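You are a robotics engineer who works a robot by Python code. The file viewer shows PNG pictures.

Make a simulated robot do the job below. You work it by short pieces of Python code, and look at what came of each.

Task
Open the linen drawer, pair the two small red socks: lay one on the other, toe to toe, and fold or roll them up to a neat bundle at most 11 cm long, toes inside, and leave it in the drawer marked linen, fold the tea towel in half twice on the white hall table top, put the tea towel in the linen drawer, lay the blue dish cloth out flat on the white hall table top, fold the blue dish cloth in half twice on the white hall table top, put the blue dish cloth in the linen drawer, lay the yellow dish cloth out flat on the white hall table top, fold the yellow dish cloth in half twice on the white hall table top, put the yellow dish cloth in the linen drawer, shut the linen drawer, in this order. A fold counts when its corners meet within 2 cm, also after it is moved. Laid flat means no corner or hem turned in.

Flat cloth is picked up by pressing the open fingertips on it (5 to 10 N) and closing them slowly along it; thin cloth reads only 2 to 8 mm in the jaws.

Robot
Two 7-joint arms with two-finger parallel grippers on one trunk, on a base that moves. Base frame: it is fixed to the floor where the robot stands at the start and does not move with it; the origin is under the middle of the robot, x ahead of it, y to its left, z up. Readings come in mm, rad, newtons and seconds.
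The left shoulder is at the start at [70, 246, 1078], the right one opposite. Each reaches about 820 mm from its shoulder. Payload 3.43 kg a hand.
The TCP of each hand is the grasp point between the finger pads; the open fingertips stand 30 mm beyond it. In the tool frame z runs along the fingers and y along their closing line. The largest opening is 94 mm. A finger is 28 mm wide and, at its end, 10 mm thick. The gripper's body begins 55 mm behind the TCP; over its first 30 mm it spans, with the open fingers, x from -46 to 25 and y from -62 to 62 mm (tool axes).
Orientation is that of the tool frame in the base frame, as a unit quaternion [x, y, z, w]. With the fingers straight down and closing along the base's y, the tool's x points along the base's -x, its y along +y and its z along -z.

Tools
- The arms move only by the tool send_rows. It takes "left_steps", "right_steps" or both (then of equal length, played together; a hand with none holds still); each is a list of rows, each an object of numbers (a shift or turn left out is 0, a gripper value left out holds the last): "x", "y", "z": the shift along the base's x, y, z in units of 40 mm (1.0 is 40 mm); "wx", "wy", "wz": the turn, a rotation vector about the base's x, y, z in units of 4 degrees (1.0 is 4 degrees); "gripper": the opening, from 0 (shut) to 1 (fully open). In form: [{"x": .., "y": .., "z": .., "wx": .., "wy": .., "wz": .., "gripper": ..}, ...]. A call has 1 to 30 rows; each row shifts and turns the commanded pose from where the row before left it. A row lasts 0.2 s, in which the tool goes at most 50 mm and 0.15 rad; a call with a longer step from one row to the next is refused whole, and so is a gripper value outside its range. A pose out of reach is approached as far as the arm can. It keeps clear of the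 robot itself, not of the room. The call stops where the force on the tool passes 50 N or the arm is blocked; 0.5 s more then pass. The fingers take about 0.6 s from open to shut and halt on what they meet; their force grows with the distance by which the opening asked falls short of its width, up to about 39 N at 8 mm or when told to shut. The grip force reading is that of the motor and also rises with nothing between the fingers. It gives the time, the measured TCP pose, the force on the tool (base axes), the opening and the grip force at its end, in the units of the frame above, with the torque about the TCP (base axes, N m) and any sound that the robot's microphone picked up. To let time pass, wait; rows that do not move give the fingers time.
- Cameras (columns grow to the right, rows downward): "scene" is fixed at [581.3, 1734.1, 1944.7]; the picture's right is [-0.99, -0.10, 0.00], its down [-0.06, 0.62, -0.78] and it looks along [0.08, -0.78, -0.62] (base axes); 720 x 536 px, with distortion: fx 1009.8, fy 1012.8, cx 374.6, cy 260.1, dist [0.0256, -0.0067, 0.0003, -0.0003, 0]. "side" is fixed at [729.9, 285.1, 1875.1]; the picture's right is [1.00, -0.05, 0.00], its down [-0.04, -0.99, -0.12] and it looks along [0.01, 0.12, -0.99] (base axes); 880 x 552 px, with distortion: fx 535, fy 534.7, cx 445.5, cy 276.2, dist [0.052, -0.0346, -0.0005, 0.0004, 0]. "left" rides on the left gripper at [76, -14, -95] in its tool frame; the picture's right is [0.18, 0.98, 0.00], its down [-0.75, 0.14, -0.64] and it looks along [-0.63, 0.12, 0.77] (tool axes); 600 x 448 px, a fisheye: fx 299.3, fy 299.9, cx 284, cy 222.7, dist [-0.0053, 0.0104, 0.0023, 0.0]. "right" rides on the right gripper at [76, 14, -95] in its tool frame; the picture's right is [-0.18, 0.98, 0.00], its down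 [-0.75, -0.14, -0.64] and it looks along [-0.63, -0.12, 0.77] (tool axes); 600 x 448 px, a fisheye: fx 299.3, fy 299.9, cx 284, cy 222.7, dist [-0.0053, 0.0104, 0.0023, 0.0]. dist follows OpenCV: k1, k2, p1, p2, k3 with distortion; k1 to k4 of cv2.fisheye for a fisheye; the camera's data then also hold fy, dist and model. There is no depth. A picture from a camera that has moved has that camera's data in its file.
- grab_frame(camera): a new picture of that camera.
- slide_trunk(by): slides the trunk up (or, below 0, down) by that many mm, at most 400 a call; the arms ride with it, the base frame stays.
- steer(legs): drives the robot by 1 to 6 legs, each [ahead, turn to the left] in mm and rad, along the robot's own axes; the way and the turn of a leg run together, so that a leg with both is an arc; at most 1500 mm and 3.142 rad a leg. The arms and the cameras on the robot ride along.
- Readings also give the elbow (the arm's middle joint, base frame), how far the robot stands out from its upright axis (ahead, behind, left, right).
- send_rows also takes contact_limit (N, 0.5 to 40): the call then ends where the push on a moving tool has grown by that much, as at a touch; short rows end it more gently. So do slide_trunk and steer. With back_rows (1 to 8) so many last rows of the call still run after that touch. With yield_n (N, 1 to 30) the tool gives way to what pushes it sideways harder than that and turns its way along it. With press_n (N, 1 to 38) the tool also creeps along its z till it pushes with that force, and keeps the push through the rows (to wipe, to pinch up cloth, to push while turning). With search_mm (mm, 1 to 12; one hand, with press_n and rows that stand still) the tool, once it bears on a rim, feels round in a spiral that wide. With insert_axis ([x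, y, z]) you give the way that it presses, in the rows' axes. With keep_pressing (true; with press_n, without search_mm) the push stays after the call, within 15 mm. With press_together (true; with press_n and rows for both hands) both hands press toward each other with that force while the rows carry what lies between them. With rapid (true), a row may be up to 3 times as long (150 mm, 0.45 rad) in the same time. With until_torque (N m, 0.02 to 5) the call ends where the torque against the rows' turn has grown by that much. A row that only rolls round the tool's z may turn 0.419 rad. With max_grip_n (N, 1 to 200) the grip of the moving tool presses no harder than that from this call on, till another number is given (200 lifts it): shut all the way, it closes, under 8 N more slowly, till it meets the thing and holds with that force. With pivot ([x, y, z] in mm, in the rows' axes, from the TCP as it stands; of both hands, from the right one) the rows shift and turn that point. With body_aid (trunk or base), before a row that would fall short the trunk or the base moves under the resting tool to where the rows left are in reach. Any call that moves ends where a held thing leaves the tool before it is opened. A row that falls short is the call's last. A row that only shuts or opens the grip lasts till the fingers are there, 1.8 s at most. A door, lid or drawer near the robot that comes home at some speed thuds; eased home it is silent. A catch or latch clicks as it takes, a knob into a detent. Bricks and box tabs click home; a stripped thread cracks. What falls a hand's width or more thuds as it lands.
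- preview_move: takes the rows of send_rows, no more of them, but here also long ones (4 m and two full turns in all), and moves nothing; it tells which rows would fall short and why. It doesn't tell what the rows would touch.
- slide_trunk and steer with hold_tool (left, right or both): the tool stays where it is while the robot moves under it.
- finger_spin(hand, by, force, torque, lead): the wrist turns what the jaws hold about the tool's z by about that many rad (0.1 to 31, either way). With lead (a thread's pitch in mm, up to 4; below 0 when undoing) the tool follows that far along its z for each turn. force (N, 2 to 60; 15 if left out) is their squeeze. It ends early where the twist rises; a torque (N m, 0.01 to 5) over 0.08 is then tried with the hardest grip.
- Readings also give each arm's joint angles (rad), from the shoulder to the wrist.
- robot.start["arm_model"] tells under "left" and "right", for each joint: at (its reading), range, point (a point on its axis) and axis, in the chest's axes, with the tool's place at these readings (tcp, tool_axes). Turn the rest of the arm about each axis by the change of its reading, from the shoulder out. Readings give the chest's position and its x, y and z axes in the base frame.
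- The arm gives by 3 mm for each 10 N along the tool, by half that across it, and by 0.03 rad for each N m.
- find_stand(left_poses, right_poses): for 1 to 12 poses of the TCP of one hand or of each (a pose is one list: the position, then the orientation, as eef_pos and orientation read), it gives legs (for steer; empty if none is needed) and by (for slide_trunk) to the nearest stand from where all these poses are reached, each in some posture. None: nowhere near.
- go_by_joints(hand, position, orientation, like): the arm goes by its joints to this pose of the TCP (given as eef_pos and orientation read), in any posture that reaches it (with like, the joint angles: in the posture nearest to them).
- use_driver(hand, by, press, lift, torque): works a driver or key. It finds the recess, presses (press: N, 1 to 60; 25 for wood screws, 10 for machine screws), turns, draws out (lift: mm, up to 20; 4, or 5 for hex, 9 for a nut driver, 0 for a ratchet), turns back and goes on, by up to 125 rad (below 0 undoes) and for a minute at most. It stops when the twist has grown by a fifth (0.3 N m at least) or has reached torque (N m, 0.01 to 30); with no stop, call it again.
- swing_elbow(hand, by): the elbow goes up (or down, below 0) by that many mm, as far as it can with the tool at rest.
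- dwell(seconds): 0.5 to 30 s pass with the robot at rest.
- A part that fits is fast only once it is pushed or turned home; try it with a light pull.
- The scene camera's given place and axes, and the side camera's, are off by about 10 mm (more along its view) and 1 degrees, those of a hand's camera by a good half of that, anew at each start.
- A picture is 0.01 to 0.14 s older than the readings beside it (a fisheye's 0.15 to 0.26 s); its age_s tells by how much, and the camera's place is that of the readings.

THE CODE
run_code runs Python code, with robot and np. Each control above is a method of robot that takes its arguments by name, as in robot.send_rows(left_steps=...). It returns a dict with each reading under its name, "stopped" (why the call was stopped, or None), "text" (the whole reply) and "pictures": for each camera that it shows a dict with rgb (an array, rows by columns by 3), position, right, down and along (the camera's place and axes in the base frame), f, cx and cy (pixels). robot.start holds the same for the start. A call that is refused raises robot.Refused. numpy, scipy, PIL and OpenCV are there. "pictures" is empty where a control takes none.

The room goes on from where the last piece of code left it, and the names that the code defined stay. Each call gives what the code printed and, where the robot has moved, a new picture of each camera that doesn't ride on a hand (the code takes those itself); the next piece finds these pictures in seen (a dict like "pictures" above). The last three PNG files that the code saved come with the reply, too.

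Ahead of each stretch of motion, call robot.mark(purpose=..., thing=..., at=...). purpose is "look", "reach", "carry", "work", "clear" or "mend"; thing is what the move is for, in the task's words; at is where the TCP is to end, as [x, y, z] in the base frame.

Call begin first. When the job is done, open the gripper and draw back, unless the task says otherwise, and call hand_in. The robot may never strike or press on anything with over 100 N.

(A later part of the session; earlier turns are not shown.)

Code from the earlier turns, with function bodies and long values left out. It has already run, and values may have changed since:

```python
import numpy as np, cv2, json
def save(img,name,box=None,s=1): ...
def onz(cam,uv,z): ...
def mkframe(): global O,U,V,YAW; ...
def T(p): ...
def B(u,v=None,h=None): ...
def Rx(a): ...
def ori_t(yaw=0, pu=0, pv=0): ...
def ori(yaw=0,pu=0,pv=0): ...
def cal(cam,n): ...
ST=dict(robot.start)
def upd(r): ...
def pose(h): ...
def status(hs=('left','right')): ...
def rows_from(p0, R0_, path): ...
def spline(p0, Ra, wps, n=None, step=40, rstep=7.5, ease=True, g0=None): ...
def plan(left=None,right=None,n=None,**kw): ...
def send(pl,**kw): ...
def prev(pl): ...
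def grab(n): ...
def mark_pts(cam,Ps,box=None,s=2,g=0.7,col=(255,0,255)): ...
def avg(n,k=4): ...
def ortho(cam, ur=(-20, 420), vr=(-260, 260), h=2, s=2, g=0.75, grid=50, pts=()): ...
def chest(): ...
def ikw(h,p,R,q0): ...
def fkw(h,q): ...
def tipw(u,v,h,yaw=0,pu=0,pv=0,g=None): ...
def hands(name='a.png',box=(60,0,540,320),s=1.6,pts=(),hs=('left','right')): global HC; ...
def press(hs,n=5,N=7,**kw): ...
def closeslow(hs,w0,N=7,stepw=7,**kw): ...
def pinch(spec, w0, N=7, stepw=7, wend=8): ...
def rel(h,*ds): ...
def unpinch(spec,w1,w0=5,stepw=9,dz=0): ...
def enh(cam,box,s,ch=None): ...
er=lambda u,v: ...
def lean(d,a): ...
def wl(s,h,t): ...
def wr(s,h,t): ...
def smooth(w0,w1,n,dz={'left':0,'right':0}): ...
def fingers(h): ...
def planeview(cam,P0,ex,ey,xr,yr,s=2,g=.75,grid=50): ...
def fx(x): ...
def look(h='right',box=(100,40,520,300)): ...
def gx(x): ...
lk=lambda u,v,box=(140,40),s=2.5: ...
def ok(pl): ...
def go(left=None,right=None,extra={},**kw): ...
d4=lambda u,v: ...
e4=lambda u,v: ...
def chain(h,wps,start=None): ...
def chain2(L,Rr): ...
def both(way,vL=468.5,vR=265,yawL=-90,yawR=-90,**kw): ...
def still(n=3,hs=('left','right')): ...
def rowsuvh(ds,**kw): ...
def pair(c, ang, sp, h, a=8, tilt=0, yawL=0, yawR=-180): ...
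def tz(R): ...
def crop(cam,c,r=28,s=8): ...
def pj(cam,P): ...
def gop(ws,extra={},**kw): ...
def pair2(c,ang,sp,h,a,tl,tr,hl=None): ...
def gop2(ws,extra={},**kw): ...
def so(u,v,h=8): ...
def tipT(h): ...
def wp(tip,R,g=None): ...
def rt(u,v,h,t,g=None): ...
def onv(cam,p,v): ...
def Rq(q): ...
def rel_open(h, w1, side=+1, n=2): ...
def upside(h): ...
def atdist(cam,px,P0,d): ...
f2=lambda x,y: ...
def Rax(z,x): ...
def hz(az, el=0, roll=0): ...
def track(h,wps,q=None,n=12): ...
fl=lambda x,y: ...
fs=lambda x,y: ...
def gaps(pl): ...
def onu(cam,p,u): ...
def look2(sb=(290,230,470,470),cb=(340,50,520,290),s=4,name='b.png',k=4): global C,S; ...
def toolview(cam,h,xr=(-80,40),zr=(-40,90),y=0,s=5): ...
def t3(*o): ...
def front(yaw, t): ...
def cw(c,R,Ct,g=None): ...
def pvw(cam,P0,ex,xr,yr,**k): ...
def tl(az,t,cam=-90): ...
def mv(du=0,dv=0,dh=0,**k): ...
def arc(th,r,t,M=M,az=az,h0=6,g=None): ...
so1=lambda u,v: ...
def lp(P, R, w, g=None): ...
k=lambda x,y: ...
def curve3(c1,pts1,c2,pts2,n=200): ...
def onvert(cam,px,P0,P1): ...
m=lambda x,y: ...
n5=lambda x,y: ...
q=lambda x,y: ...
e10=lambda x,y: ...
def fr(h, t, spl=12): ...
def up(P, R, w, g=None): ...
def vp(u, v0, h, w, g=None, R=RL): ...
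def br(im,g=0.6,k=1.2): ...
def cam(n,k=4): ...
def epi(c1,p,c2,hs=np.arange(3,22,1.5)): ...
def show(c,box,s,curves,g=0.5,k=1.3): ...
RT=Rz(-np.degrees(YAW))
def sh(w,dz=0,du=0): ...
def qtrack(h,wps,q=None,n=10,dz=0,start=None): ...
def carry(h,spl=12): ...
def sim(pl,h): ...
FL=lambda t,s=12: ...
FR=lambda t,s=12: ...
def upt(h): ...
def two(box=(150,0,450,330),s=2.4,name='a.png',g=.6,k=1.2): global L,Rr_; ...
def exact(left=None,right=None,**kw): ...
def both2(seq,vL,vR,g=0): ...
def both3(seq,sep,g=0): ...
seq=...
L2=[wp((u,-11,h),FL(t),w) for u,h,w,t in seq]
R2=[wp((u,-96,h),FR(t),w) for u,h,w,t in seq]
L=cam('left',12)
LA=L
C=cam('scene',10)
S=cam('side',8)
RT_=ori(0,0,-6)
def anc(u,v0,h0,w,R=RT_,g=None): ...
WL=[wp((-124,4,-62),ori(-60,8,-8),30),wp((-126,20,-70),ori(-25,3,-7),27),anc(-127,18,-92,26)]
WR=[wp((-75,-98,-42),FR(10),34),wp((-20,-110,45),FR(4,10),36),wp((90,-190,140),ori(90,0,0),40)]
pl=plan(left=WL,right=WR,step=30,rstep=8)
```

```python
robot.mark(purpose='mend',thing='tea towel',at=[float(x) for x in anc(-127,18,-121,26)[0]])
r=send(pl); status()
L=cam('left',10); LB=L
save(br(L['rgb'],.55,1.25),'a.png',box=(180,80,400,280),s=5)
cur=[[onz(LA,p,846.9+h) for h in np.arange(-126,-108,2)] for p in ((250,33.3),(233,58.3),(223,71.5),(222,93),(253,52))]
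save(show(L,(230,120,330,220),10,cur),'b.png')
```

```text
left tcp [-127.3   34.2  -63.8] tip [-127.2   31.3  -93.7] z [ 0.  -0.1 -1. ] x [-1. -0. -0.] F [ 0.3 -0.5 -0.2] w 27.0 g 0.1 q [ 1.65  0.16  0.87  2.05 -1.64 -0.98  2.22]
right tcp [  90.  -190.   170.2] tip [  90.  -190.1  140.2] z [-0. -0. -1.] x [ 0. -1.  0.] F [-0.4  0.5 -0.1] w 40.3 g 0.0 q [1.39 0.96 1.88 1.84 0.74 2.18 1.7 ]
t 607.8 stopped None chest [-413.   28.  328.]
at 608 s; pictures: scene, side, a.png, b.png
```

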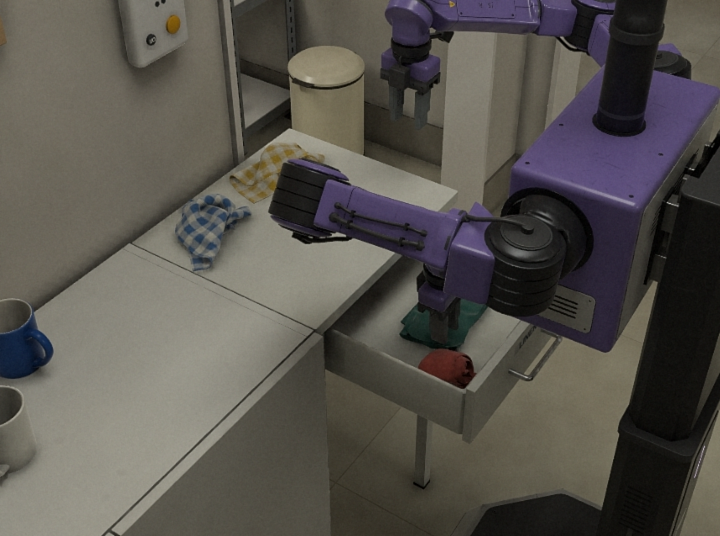

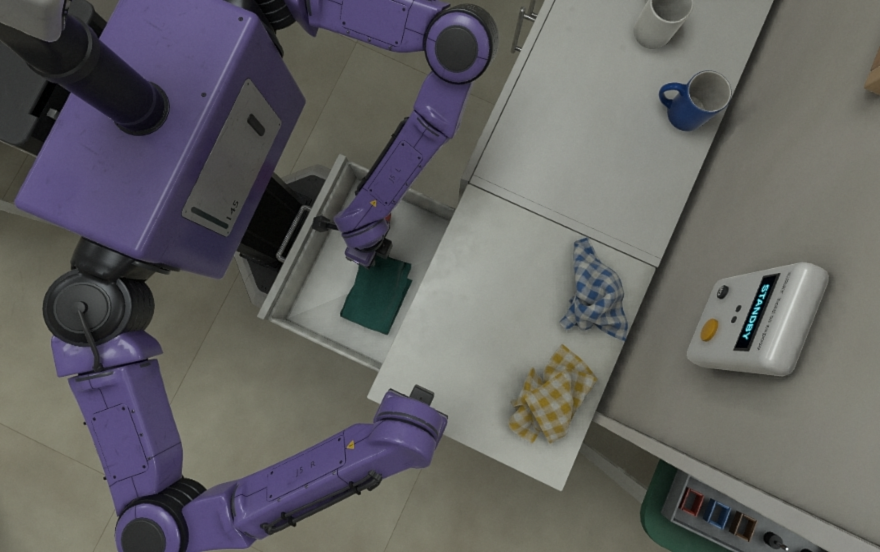

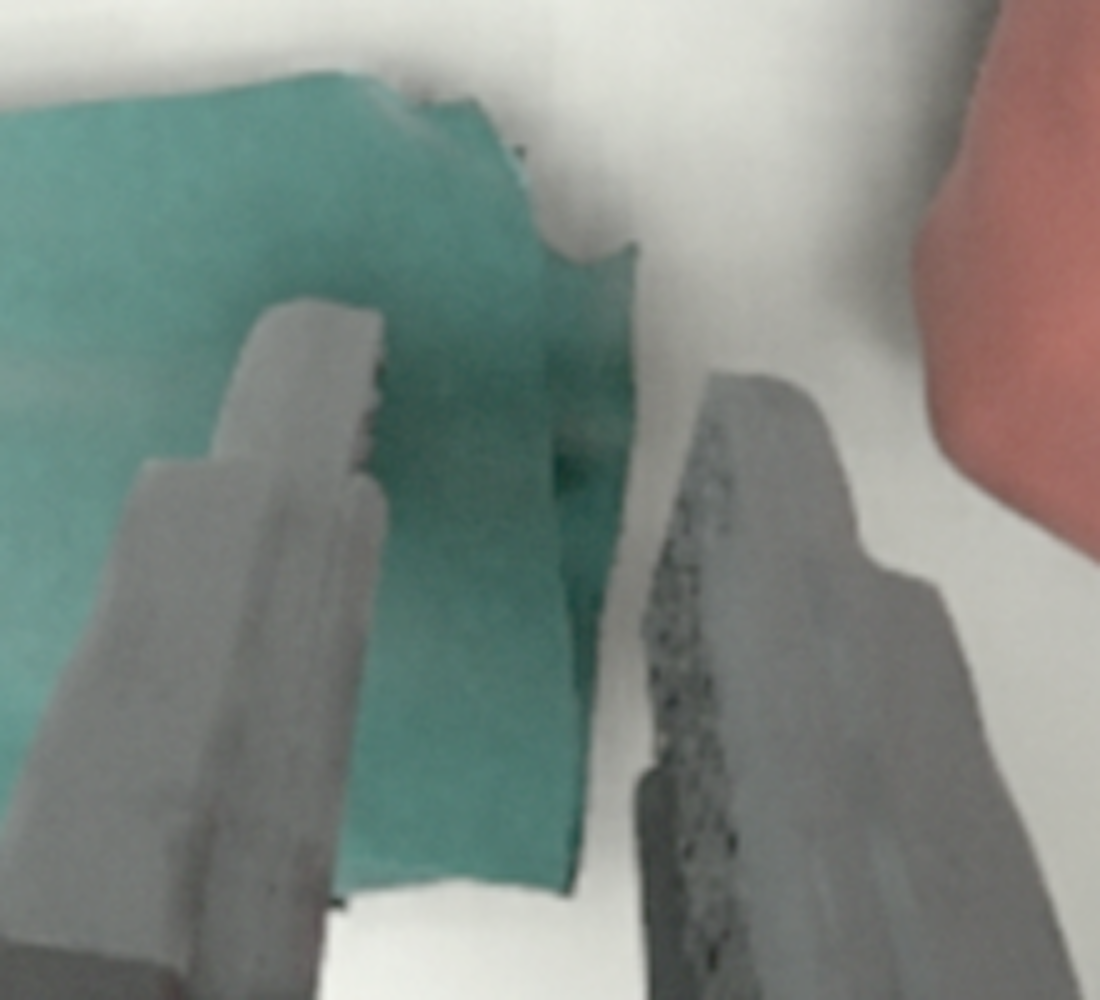

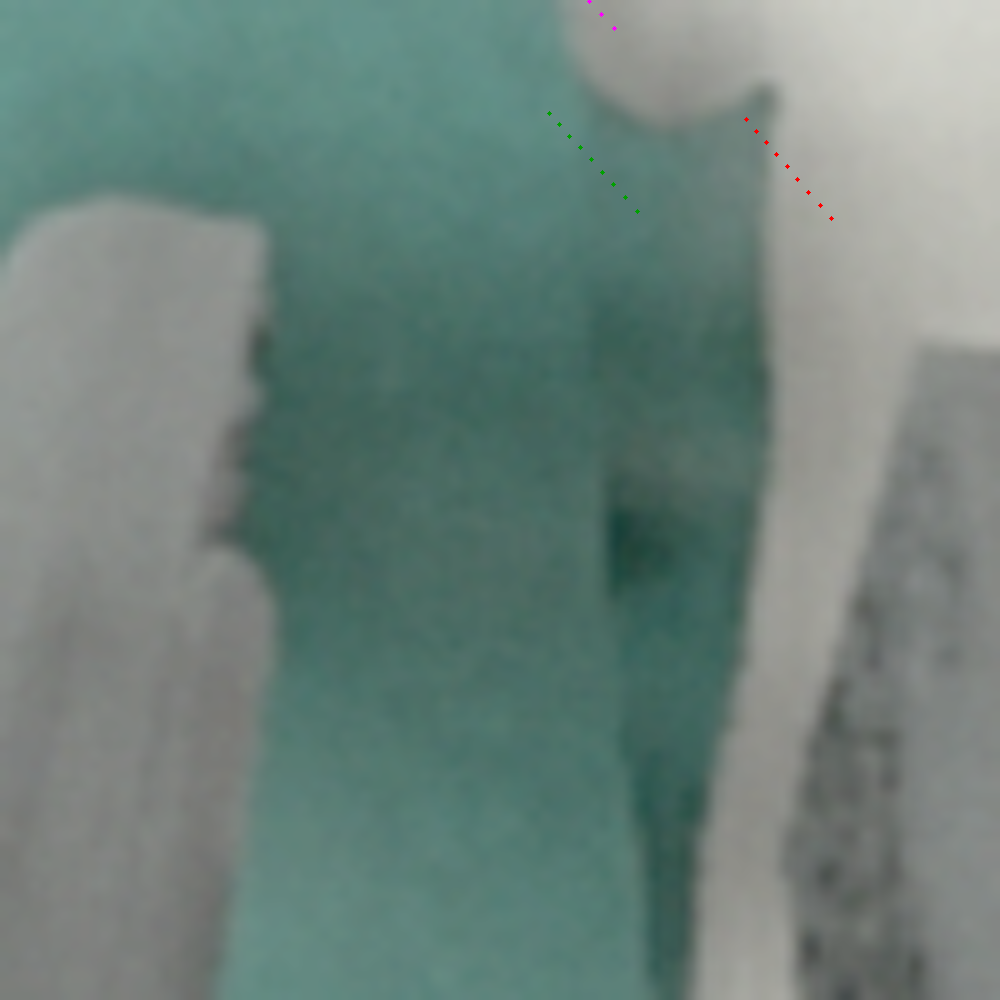

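```python
Pc={}
for nm,a,b in (('C',(250,33.3),(307,128.7)),('A',(233,58.3),(284.5,109.5)),('D',(223,71.5),(275.3,99.8)),('Dt',(222,93),(249,94))):
    x=t3((LA,a),(LB,b));Pc[nm]=x[0];print(nm,x,[np.round(T(onz(LB,b,846.9+h)),1) for h in (-124,-120)])
print(np.linalg.norm(Pc['C']-Pc['D']),np.linalg.norm(Pc['C']-Pc['A']))
```

```text
C (array([-137.5,   37.4, -126.5]), array([1., 1.])) [array([-139.4,   37.9, -124. ]), array([-140.9,   37.7, -120. ])]
A (array([-145.4,   24.2, -126.5]), array([1., 1.])) [array([-147.1,   24.9, -124. ]), array([-148.3,   25.1, -120. ])]
D (array([-150.8,   19. , -122.1]), array([1.1, 1.1])) [array([-151.2,   19.5, -124. ]), array([-152.3,   19.8, -120. ])]
Dt (array([-151. ,    5.6, -124.1]), array([0.8, 0.8])) [array([-151.8,    6.1, -124. ]), array([-152.9,    6.8, -120. ])]
23.125959439556237 15.383432646844463
at 608 s; pictures: none, as the robot has not moved
```

```python
F0={'left':np.array(ST['left_wrist_force'])}
W=[anc(-130,18,h,26) for h in (-102,-110,-115,-118,-119.5,-119.5)]
r=send(exact(W,None)); print(np.round(np.array(ST['left_wrist_force'])-F0['left'],1), fingers('left'))
for i in range(5):
    f=(np.array(ST['left_wrist_force'])-F0['left'])[2]
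    if f>2.0: break
    r=send(dict(left_steps=[mv(0,0,-1.0),{},{}])); print(np.round(np.array(ST['left_wrist_force'])-F0['left'],1), fingers('left'))
L=cam('left',6); save(br(L['rgb'],.5,1.3),'a.png',box=(200,90,380,270),s=5)
```

```text
[-0.5 -0.3  0.1] [array([-129.97,   49.39, -122.46]), array([-129.94,   12.59, -118.7 ])]
[-0.3  0.6 -0.9] [array([-129.71,   49.2 , -123.77]), array([-129.69,   12.39, -119.98])]
[-0.4  0.3 -0.8] [array([-129.62,   49.02, -124.87]), array([-129.6 ,   12.22, -121.08])]
[-0.5 -0.2  0. ] [array([-129.48,   48.98, -125.97]), array([-129.47,   12.17, -122.18])]
[-0.7  0.9 -0.9] [array([-129.44,   48.89, -127.17]), array([-129.42,   12.09, -123.38])]
[-0.6  0.6 -0.4] [array([-129.3 ,   48.85, -128.17]), array([-129.29,   12.04, -124.38])]
at 613 s; pictures: scene, side, a.png
```

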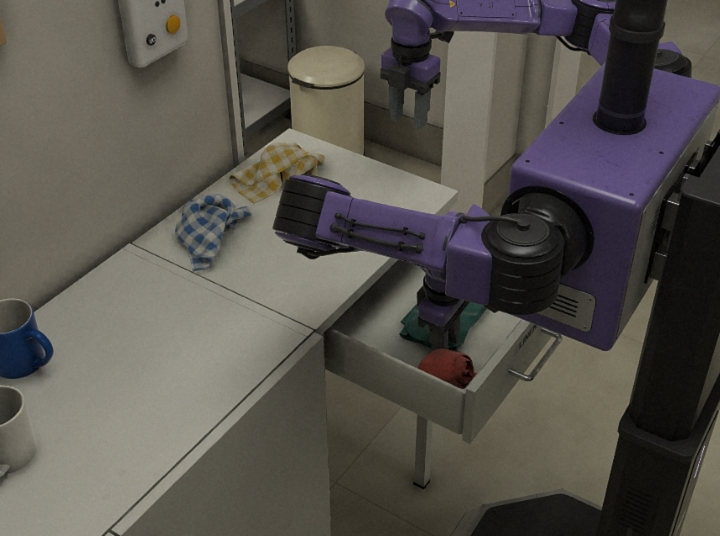

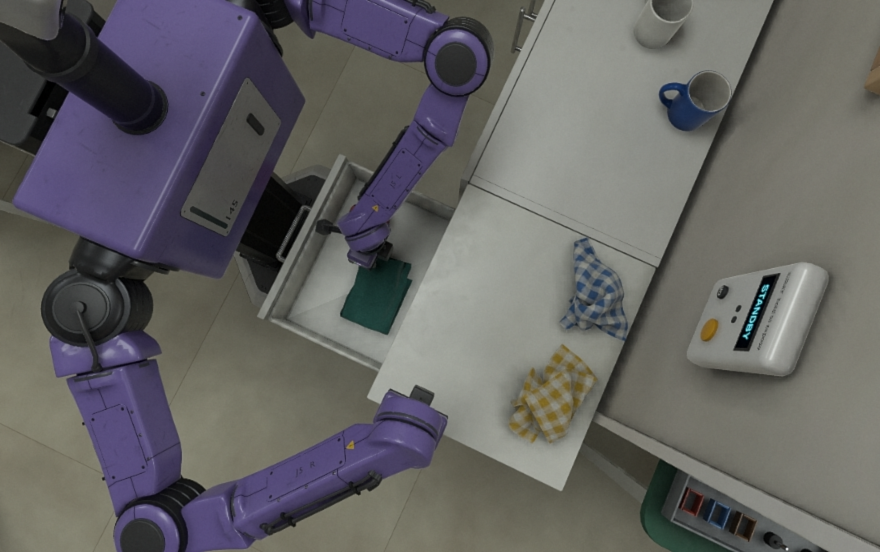

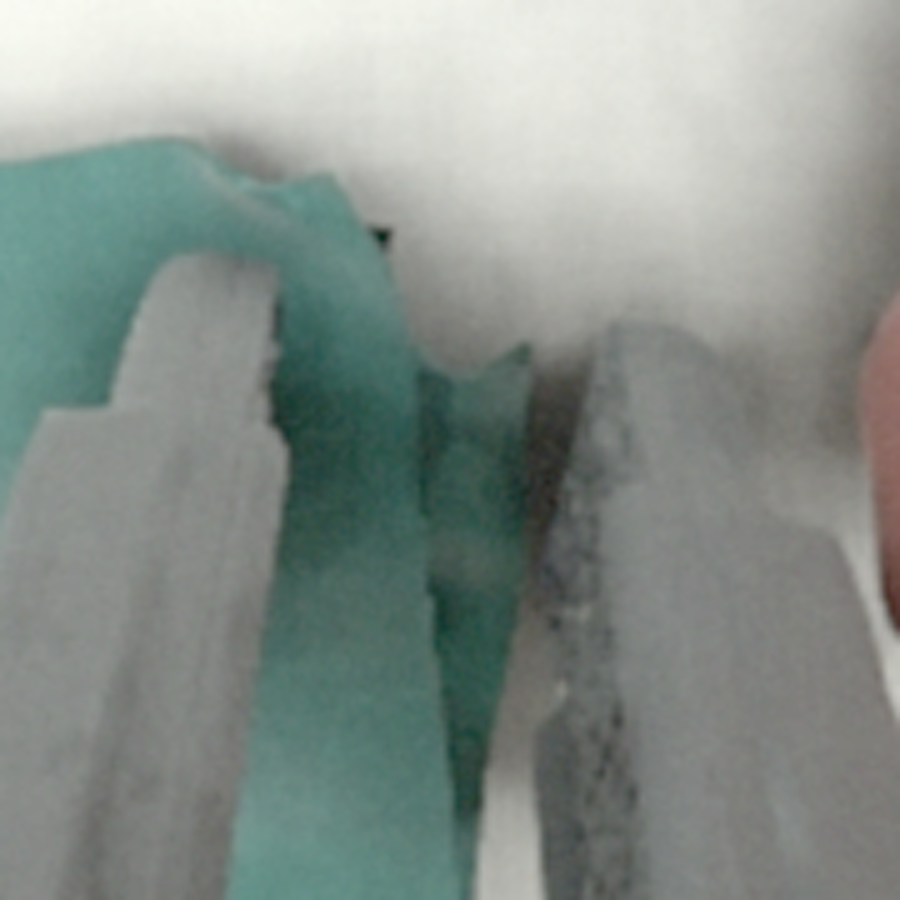

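```python
for i in range(4):
    r=send(dict(left_steps=[mv(0,0,-1.2),{},{}])); f=np.array(ST['left_wrist_force'])-F0['left']; print(np.round(f,1), fingers('left'))
    if f[2]>1.5: break
L=cam('left',6); save(br(L['rgb'],.5,1.3),'a.png',box=(200,90,380,270),s=5)
```

```text
[-0.7  1.1  0.9] [array([-129.55,   48.88, -129.13]), array([-129.54,   13.17, -125.41])]
[-0.3  1.3  1.7] [array([-129.55,   48.88, -129.63]), array([-129.54,   13.17, -125.91])]
at 615 s; pictures: scene, side, a.png
```

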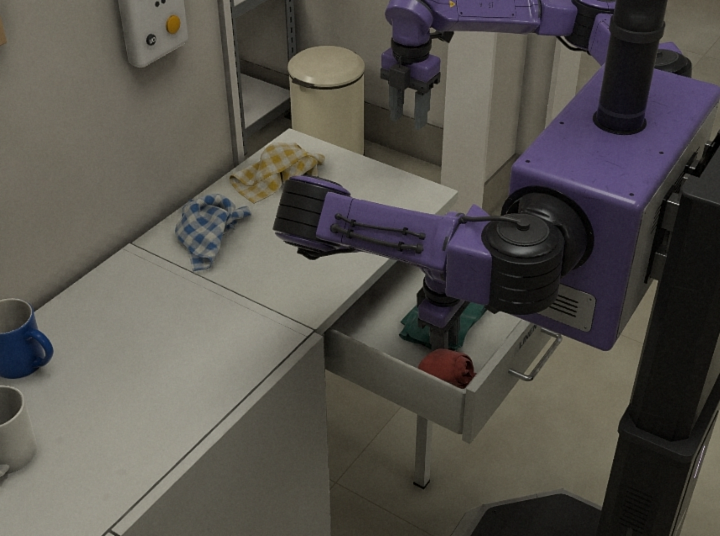

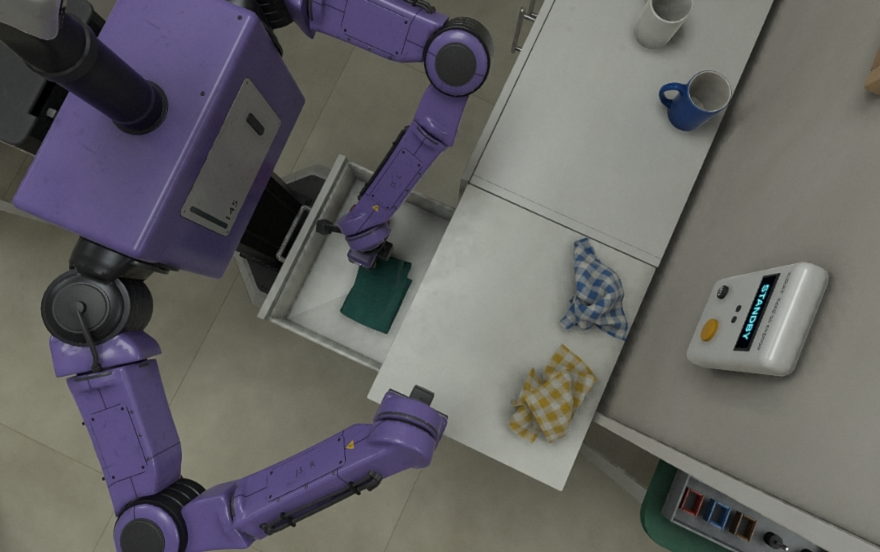

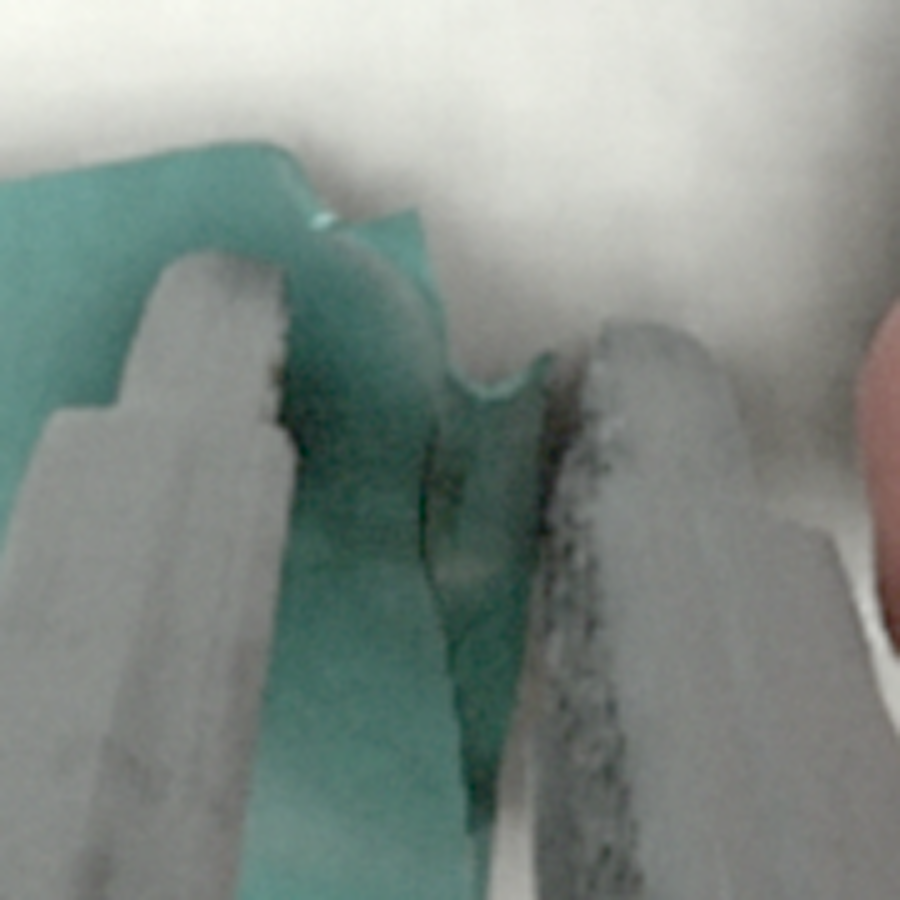

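```python
ws=[26,22,18,14,10,7]
rows=[]
for a,b in zip(ws[:-1],ws[1:]):
    d=(a-b)/2
    rows.append(dict(mv(0,-d,d*0.07),gripper=b/94))
rows+=[dict(mv(0,-1,0),gripper=0),{},{}]
r=send(dict(left_steps=rows)); status(); print(fingers('left'))
L=cam('left',6); save(br(L['rgb'],.5,1.3),'a.png',box=(200,90,380,270),s=5)
```

```text
left tcp [-129.6   23.5  -97.6] tip [-129.7   20.4 -127.5] z [-0.   -0.1  -0.99] x [-1.  0.  0.] F [0.2 0.2 1.2] w 2.5 g 39.3 q [ 1.54  0.11  0.85  1.95 -1.71 -0.96  2.22]
right tcp [  90.  -190.1  170.2] tip [  90.1 -190.2  140.2] z [ 0. -0. -1.] x [ 0. -1.  0.] F [-0.6  0.5  0.2] w 40.3 g 0.1 q [1.38 0.96 1.88 1.84 0.74 2.17 1.71]
t 616.5 stopped None chest [-413.   28.  330.]
[array([-129.67,   26.59, -128.12]), array([-129.66,   14.16, -126.82])]
at 617 s; pictures: scene, side, a.png
```

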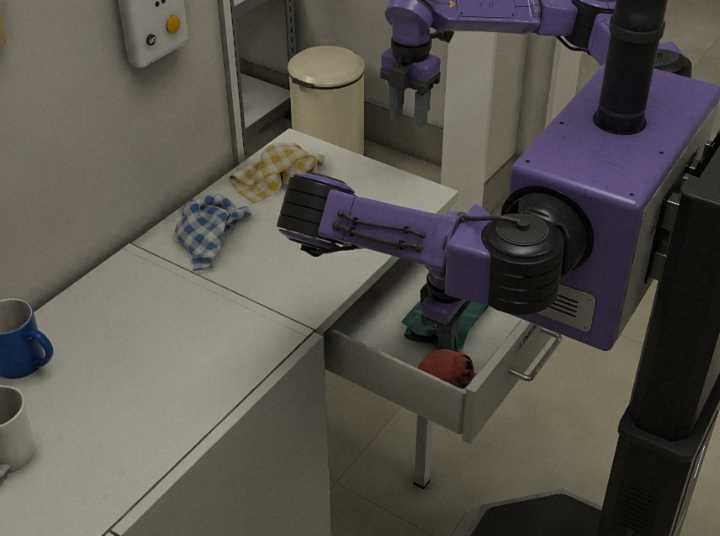

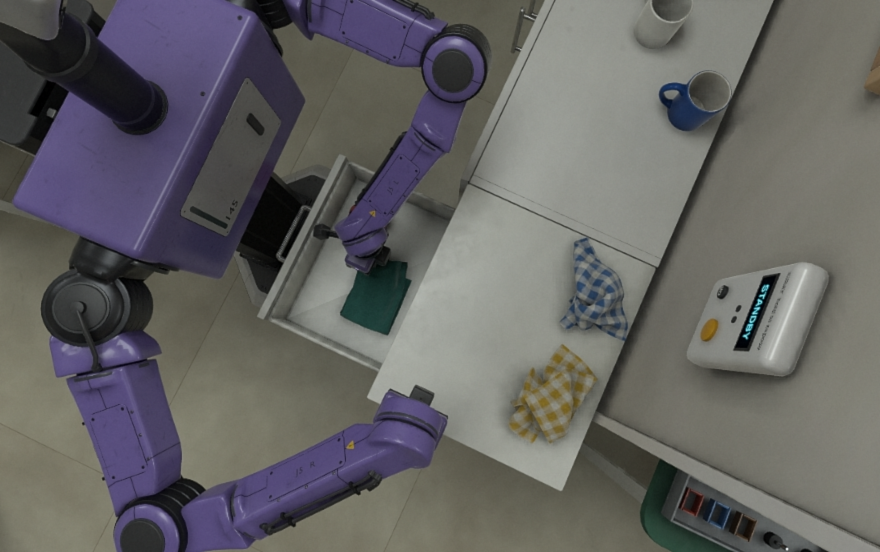

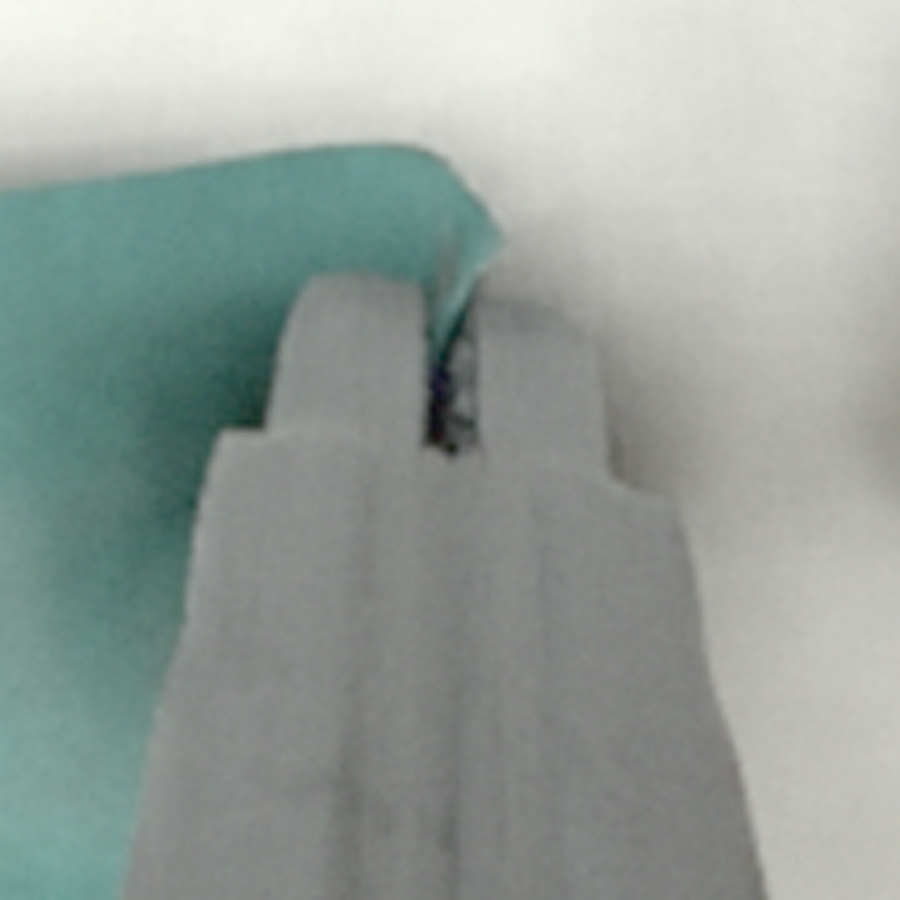

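```python
rows=[dict(mv(0,0.5,2.5),gripper=0),dict(mv(0,2,1.5),gripper=12/94),dict(mv(0,3,2),gripper=18/94),dict(mv(0,3,5),gripper=24/94),dict(mv(0,2,10),gripper=28/94),mv(0,0,15)]
robot.mark(purpose='clear',thing='tea towel',at=[float(x) for x in B(-130,31,-62)])
r=send(dict(left_steps=rows)); status()
L=cam('left',10); LB=L; save(br(L['rgb'],.5,1.3),'a.png',box=(200,70,380,250),s=5)
C=cam('scene',10);save(br(C['rgb'],.5,1.3),'b.png',box=(410,315,475,360),s=15)
```

```text
left tcp [-129.7   34.   -61.5] tip [-129.8   30.9  -91.4] z [-0.   -0.1  -0.99] x [-1.  0.  0.] F [ 0.  -0.9 -1.1] w 27.7 g 0.1 q [ 1.64  0.17  0.88  2.06 -1.64 -0.99  2.22]
right tcp [  90.1 -190.2  170.1] tip [  90.2 -190.3  140.1] z [ 0. -0. -1.] x [ 0. -1.  0.] F [-0.4  0.4 -0.2] w 40.3 g 0.0 q [1.39 0.96 1.88 1.84 0.74 2.18 1.71]
t 618.3 stopped None chest [-413.   28.  328.]
at 618 s; pictures: scene, side, a.png, b.png
```

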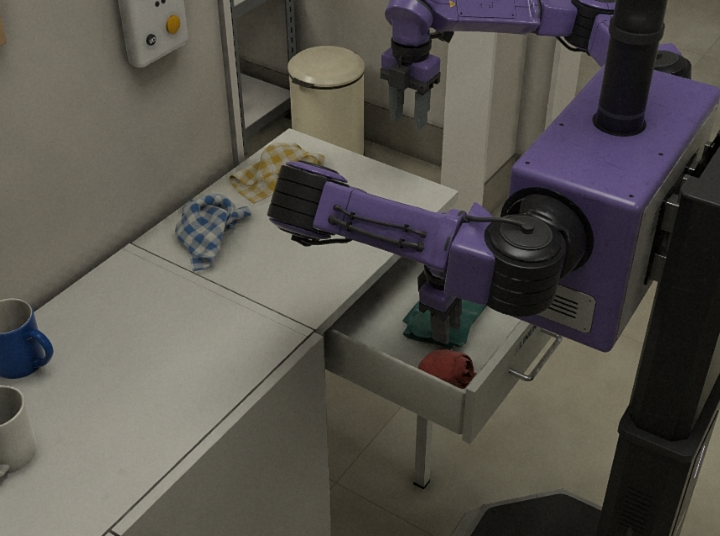

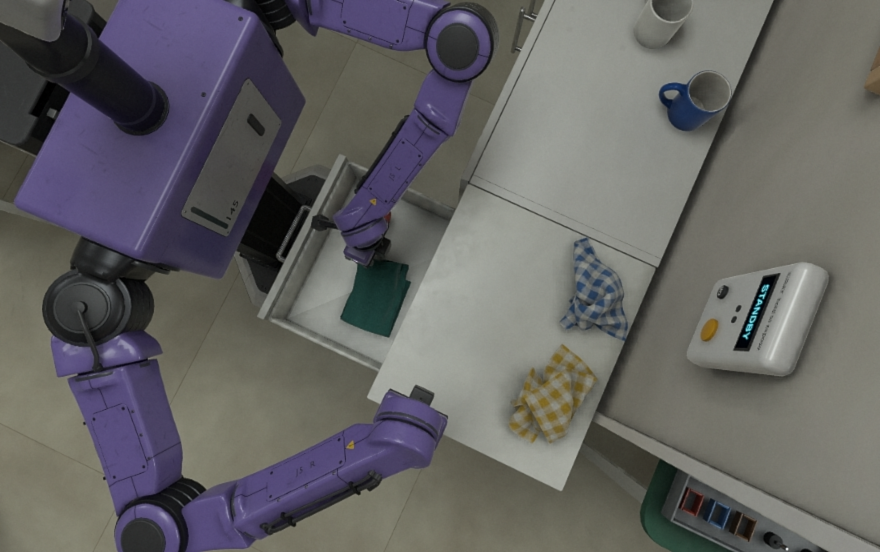

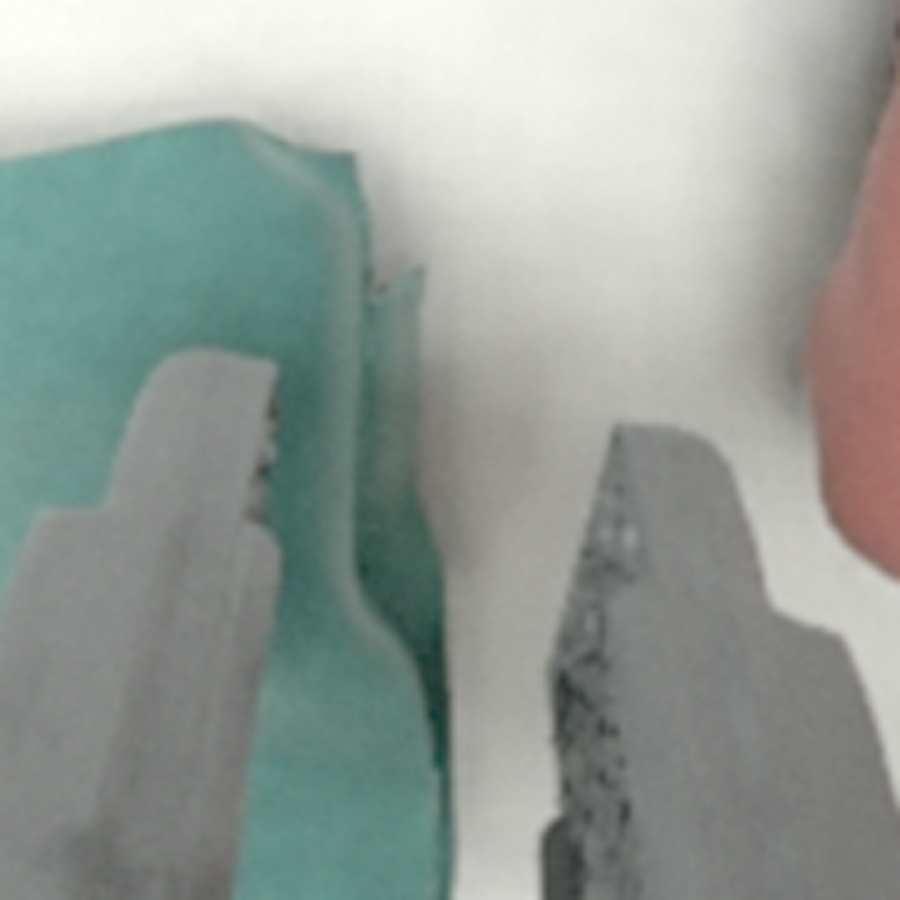

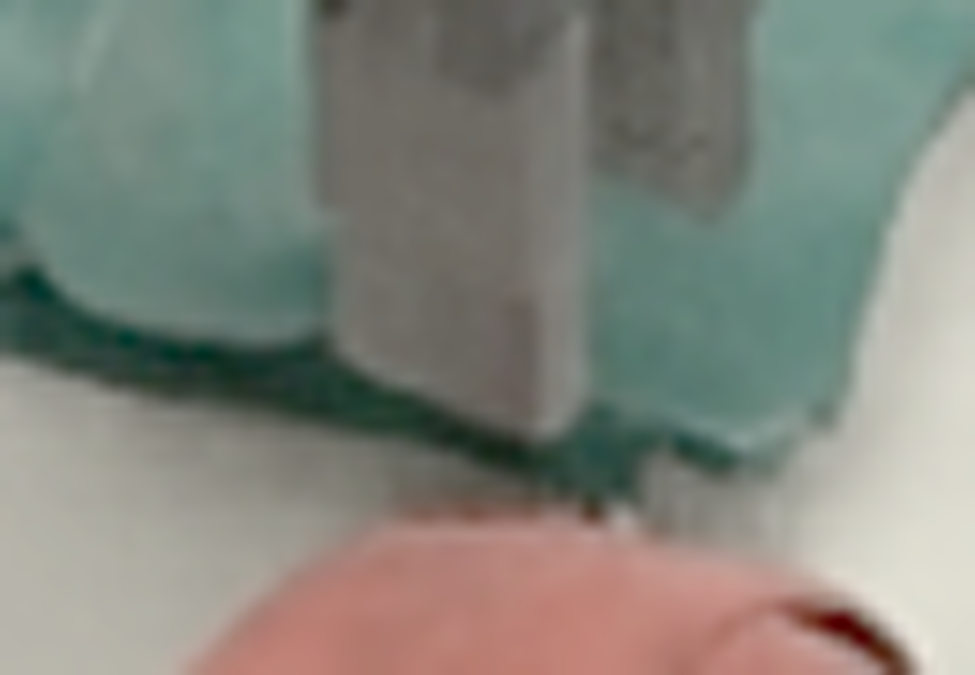

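```python
for nm,p in (('C',(285,123)),('D',(271,100.6))): print(nm,[np.round(T(onz(LB,p,846.9+h)),1) for h in (-128,-124,-120)])
print('C',t3((LB,(285,123)),(C,(410+632/15,315+500/15))),'D',t3((LB,(271,100.6)),(C,(410+760/15,315+472/15))))
S=cam('side',16); C=cam('scene',16)
save(br(ortho(S,ur=(200,420),vr=(20,250),h=12,s=4.4,g=0.8),0.9,1.0),'a.png')
save(br(C['rgb'],.7,1.15),'b.png',box=(165,185,260,280),s=10)
save(br(ortho(S,ur=(200,420),vr=(-210,40),h=12,s=4,g=0.8),0.9,1.0),'c.png')
```

```text
C [array([-140.4,   25.5, -128. ]), array([-141.9,   25.7, -124. ]), array([-143.3,   25.9, -120. ])]
D [array([-151.2,   16.2, -128. ]), array([-152.4,   16.6, -124. ]), array([-153.6,   17. , -120. ])]
C (array([-142.3,   25.5, -126.4]), array([1.2, 1.2])) D (array([-153.9,   16.5, -122.9]), array([1.2, 1.2]))
at 618 s; pictures: a.png, b.png, c.png
```

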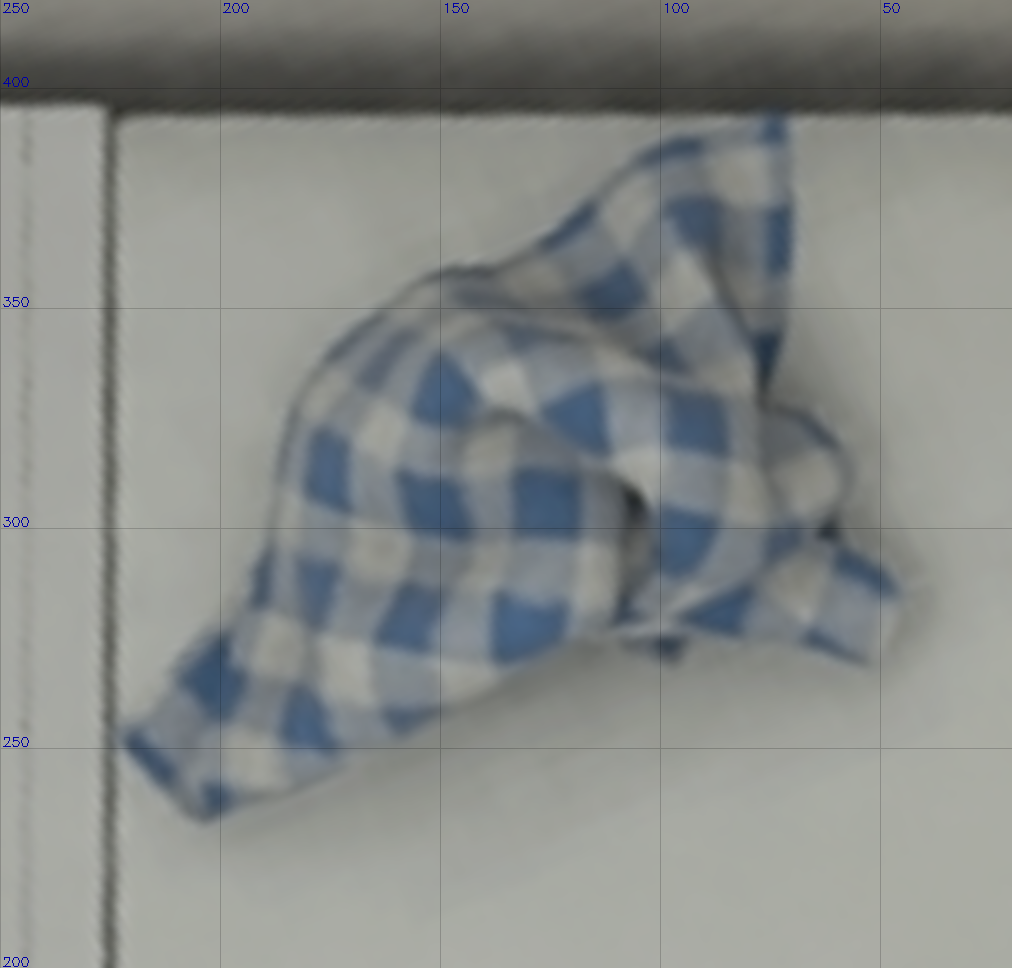

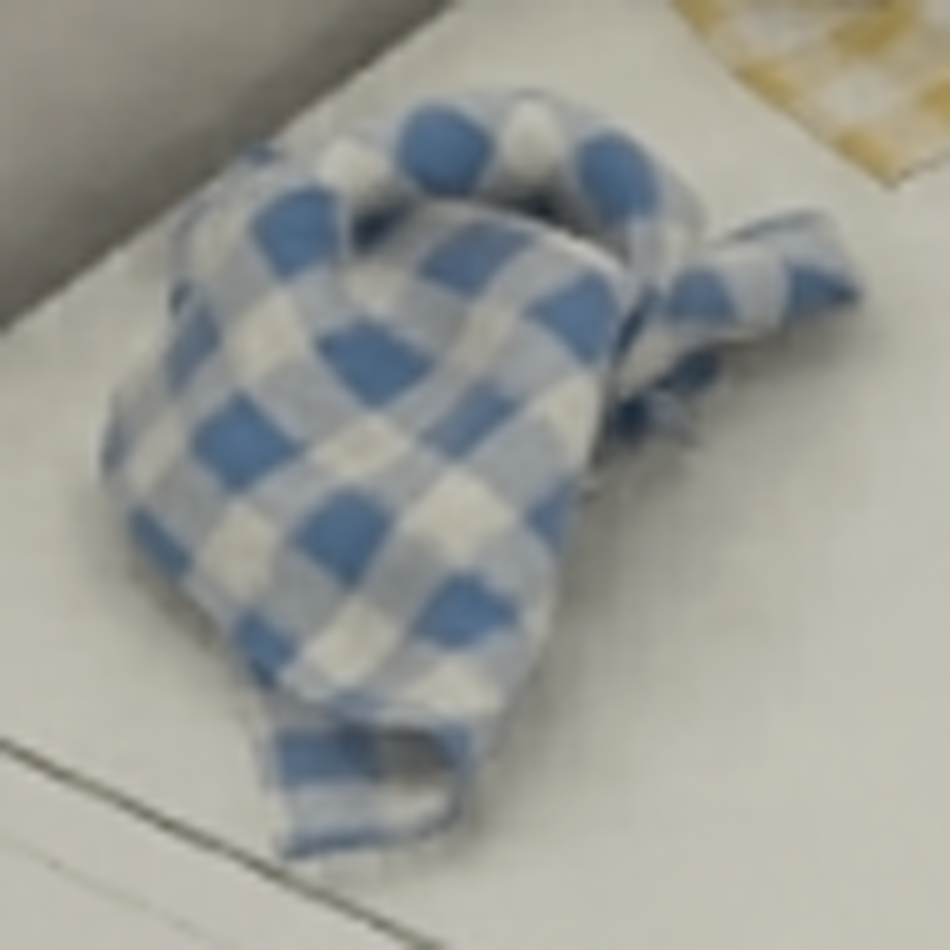

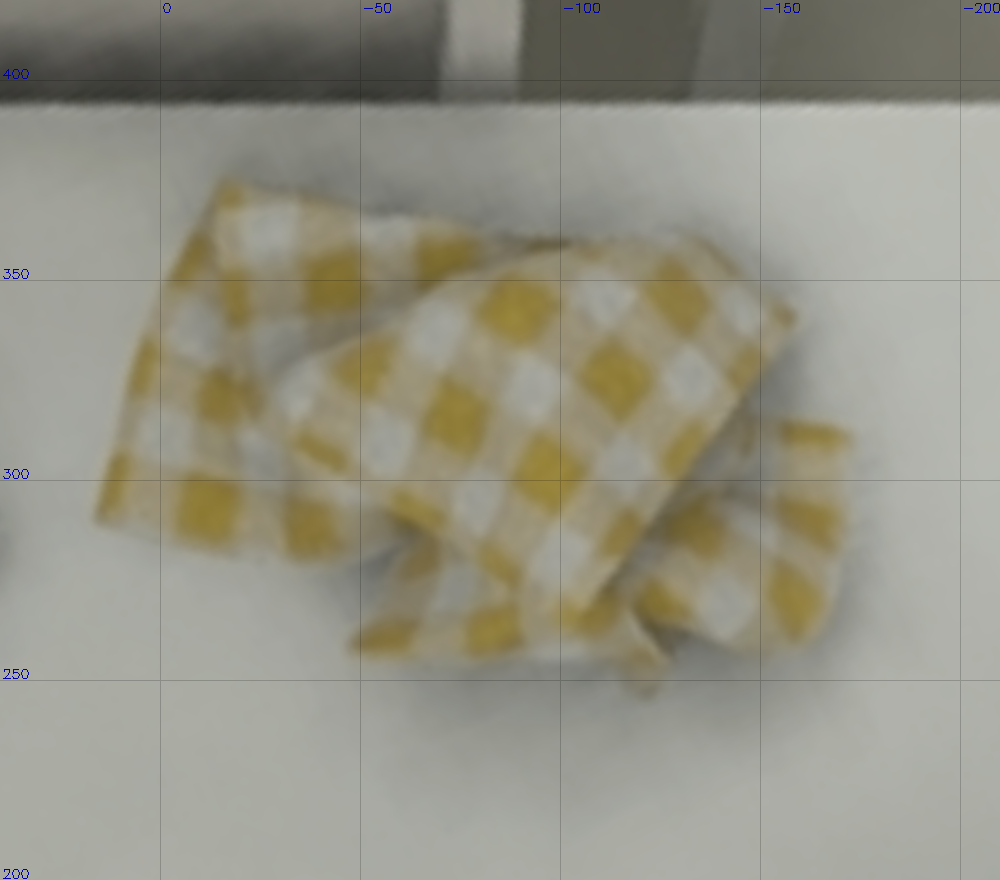

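```python
WL=[wp((-105,45,-10),ori(0,0,-4),24),wp((-30,95,70),ori(0,5,0),18),wp((110,150,105),ori(0,10,0),14),wp((225,170,95),ori(0,10,0),50)]
pl=plan(left=WL,step=45,rstep=8)
if ok(pl):
    robot.mark(purpose='reach',thing='blue dish cloth',at=[float(x) for x in B(250,210,35)])
    r=send(pl); status()
L=cam('left',8); LA=L; save(br(L['rgb'],.8,1.05),'a.png',s=2)
```

```text
left tcp [219.7 169.9 124.7] tip [225.  169.9  95.1] z [ 0.17  0.   -0.98] x [-0.98  0.   -0.17] F [ 0.8 -0.5 -0.1] w 49.7 g 0.1 q [ 1.8   0.35  1.13  1.19 -0.94 -1.42  1.15]
right tcp [  90.  -190.1  170.1] tip [  90.  -190.2  140.1] z [ 0. -0. -1.] x [ 0. -1.  0.] F [-0.4 -0.   0.1] w 40.3 g 0.1 q [1.39 0.96 1.88 1.84 0.74 2.18 1.71]
t 621.2 stopped None chest [-413.   28.  329.]
at 621 s; pictures: scene, side, a.png
```

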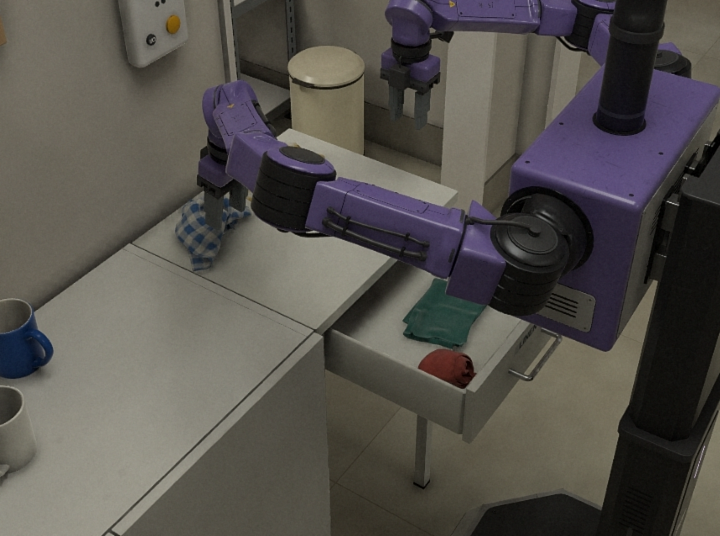

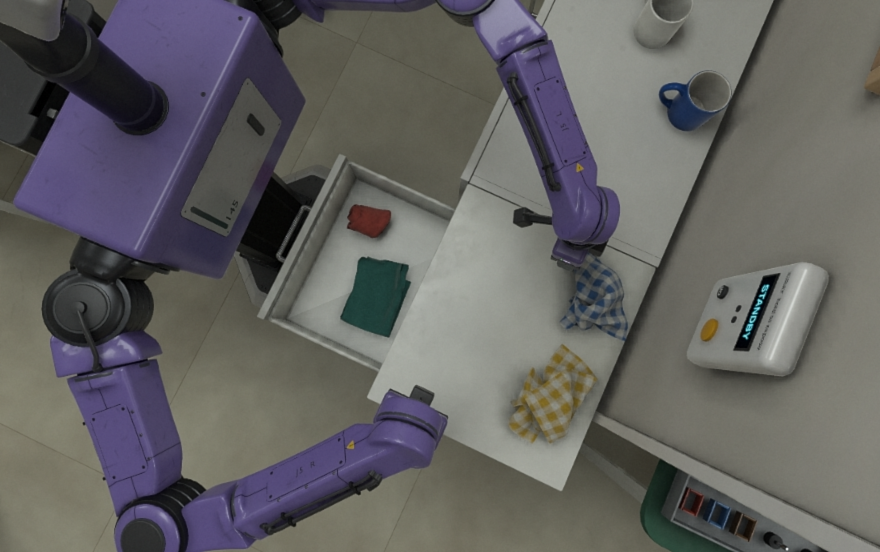

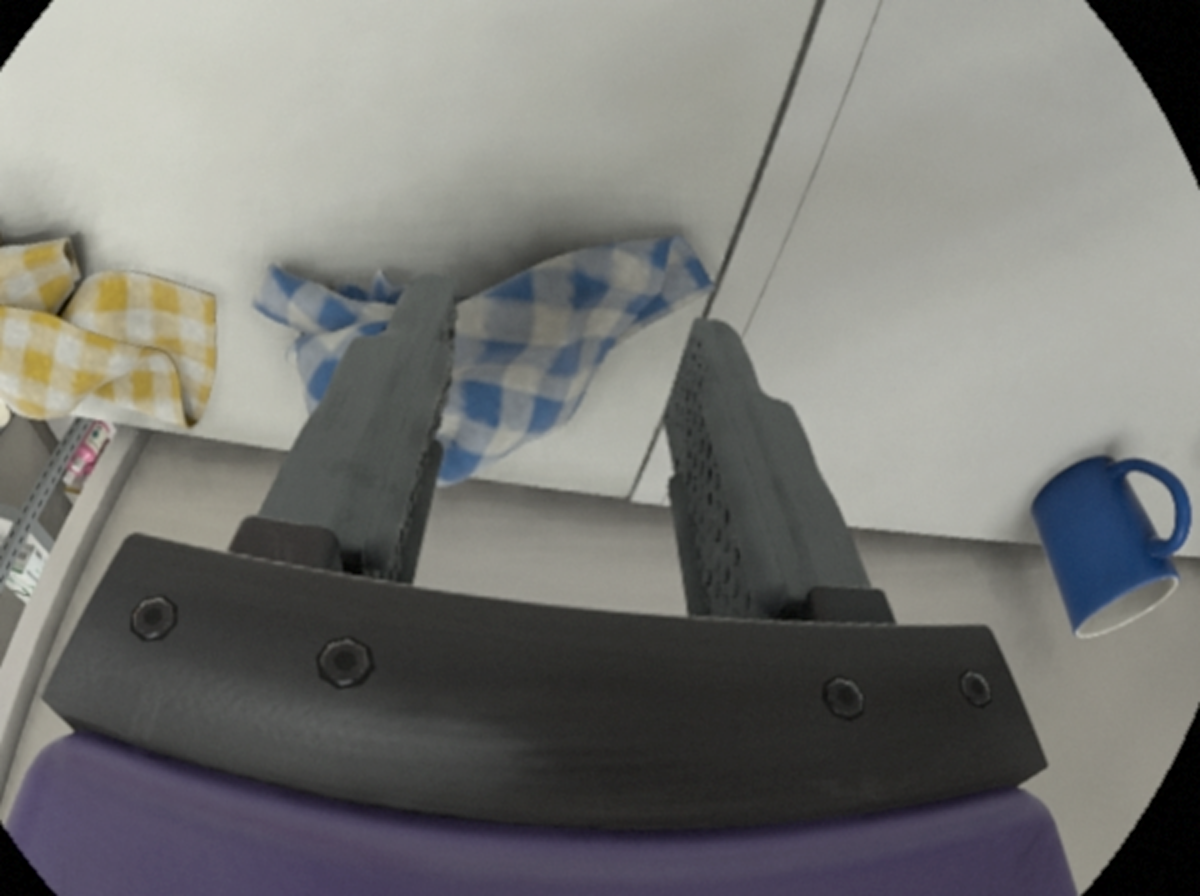

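```python
save(br(L['rgb'],.8,1.1),'a.png',box=(220,100,370,250),s=7)
save(br(L['rgb'],.8,1.1),'b.png',box=(115,115,225,225),s=8)
Cb=C; Sb=S
print('K1?',t3((L,(356,143)),(Sb,np.array(pj(Sb,B(252,222,12))).ravel()),(Cb,(165+28.5,185+85.5))))
print('P2',t3((L,(339,118)),(Sb,np.array(pj(Sb,B(234,204,12))).ravel())), t3((L,(339,118)),(Cb,(165+46,185+81))))
```

```text
K1? (array([254.7, 226.5,   3.9]), array([2.9, 2.5, 1.1]))
P2 (array([233.7, 205.1,  14.4]), array([1.6, 1.6])) (array([234. , 207.1,  10.1]), array([2., 2.]))
at 621 s; pictures: a.png, b.png
```

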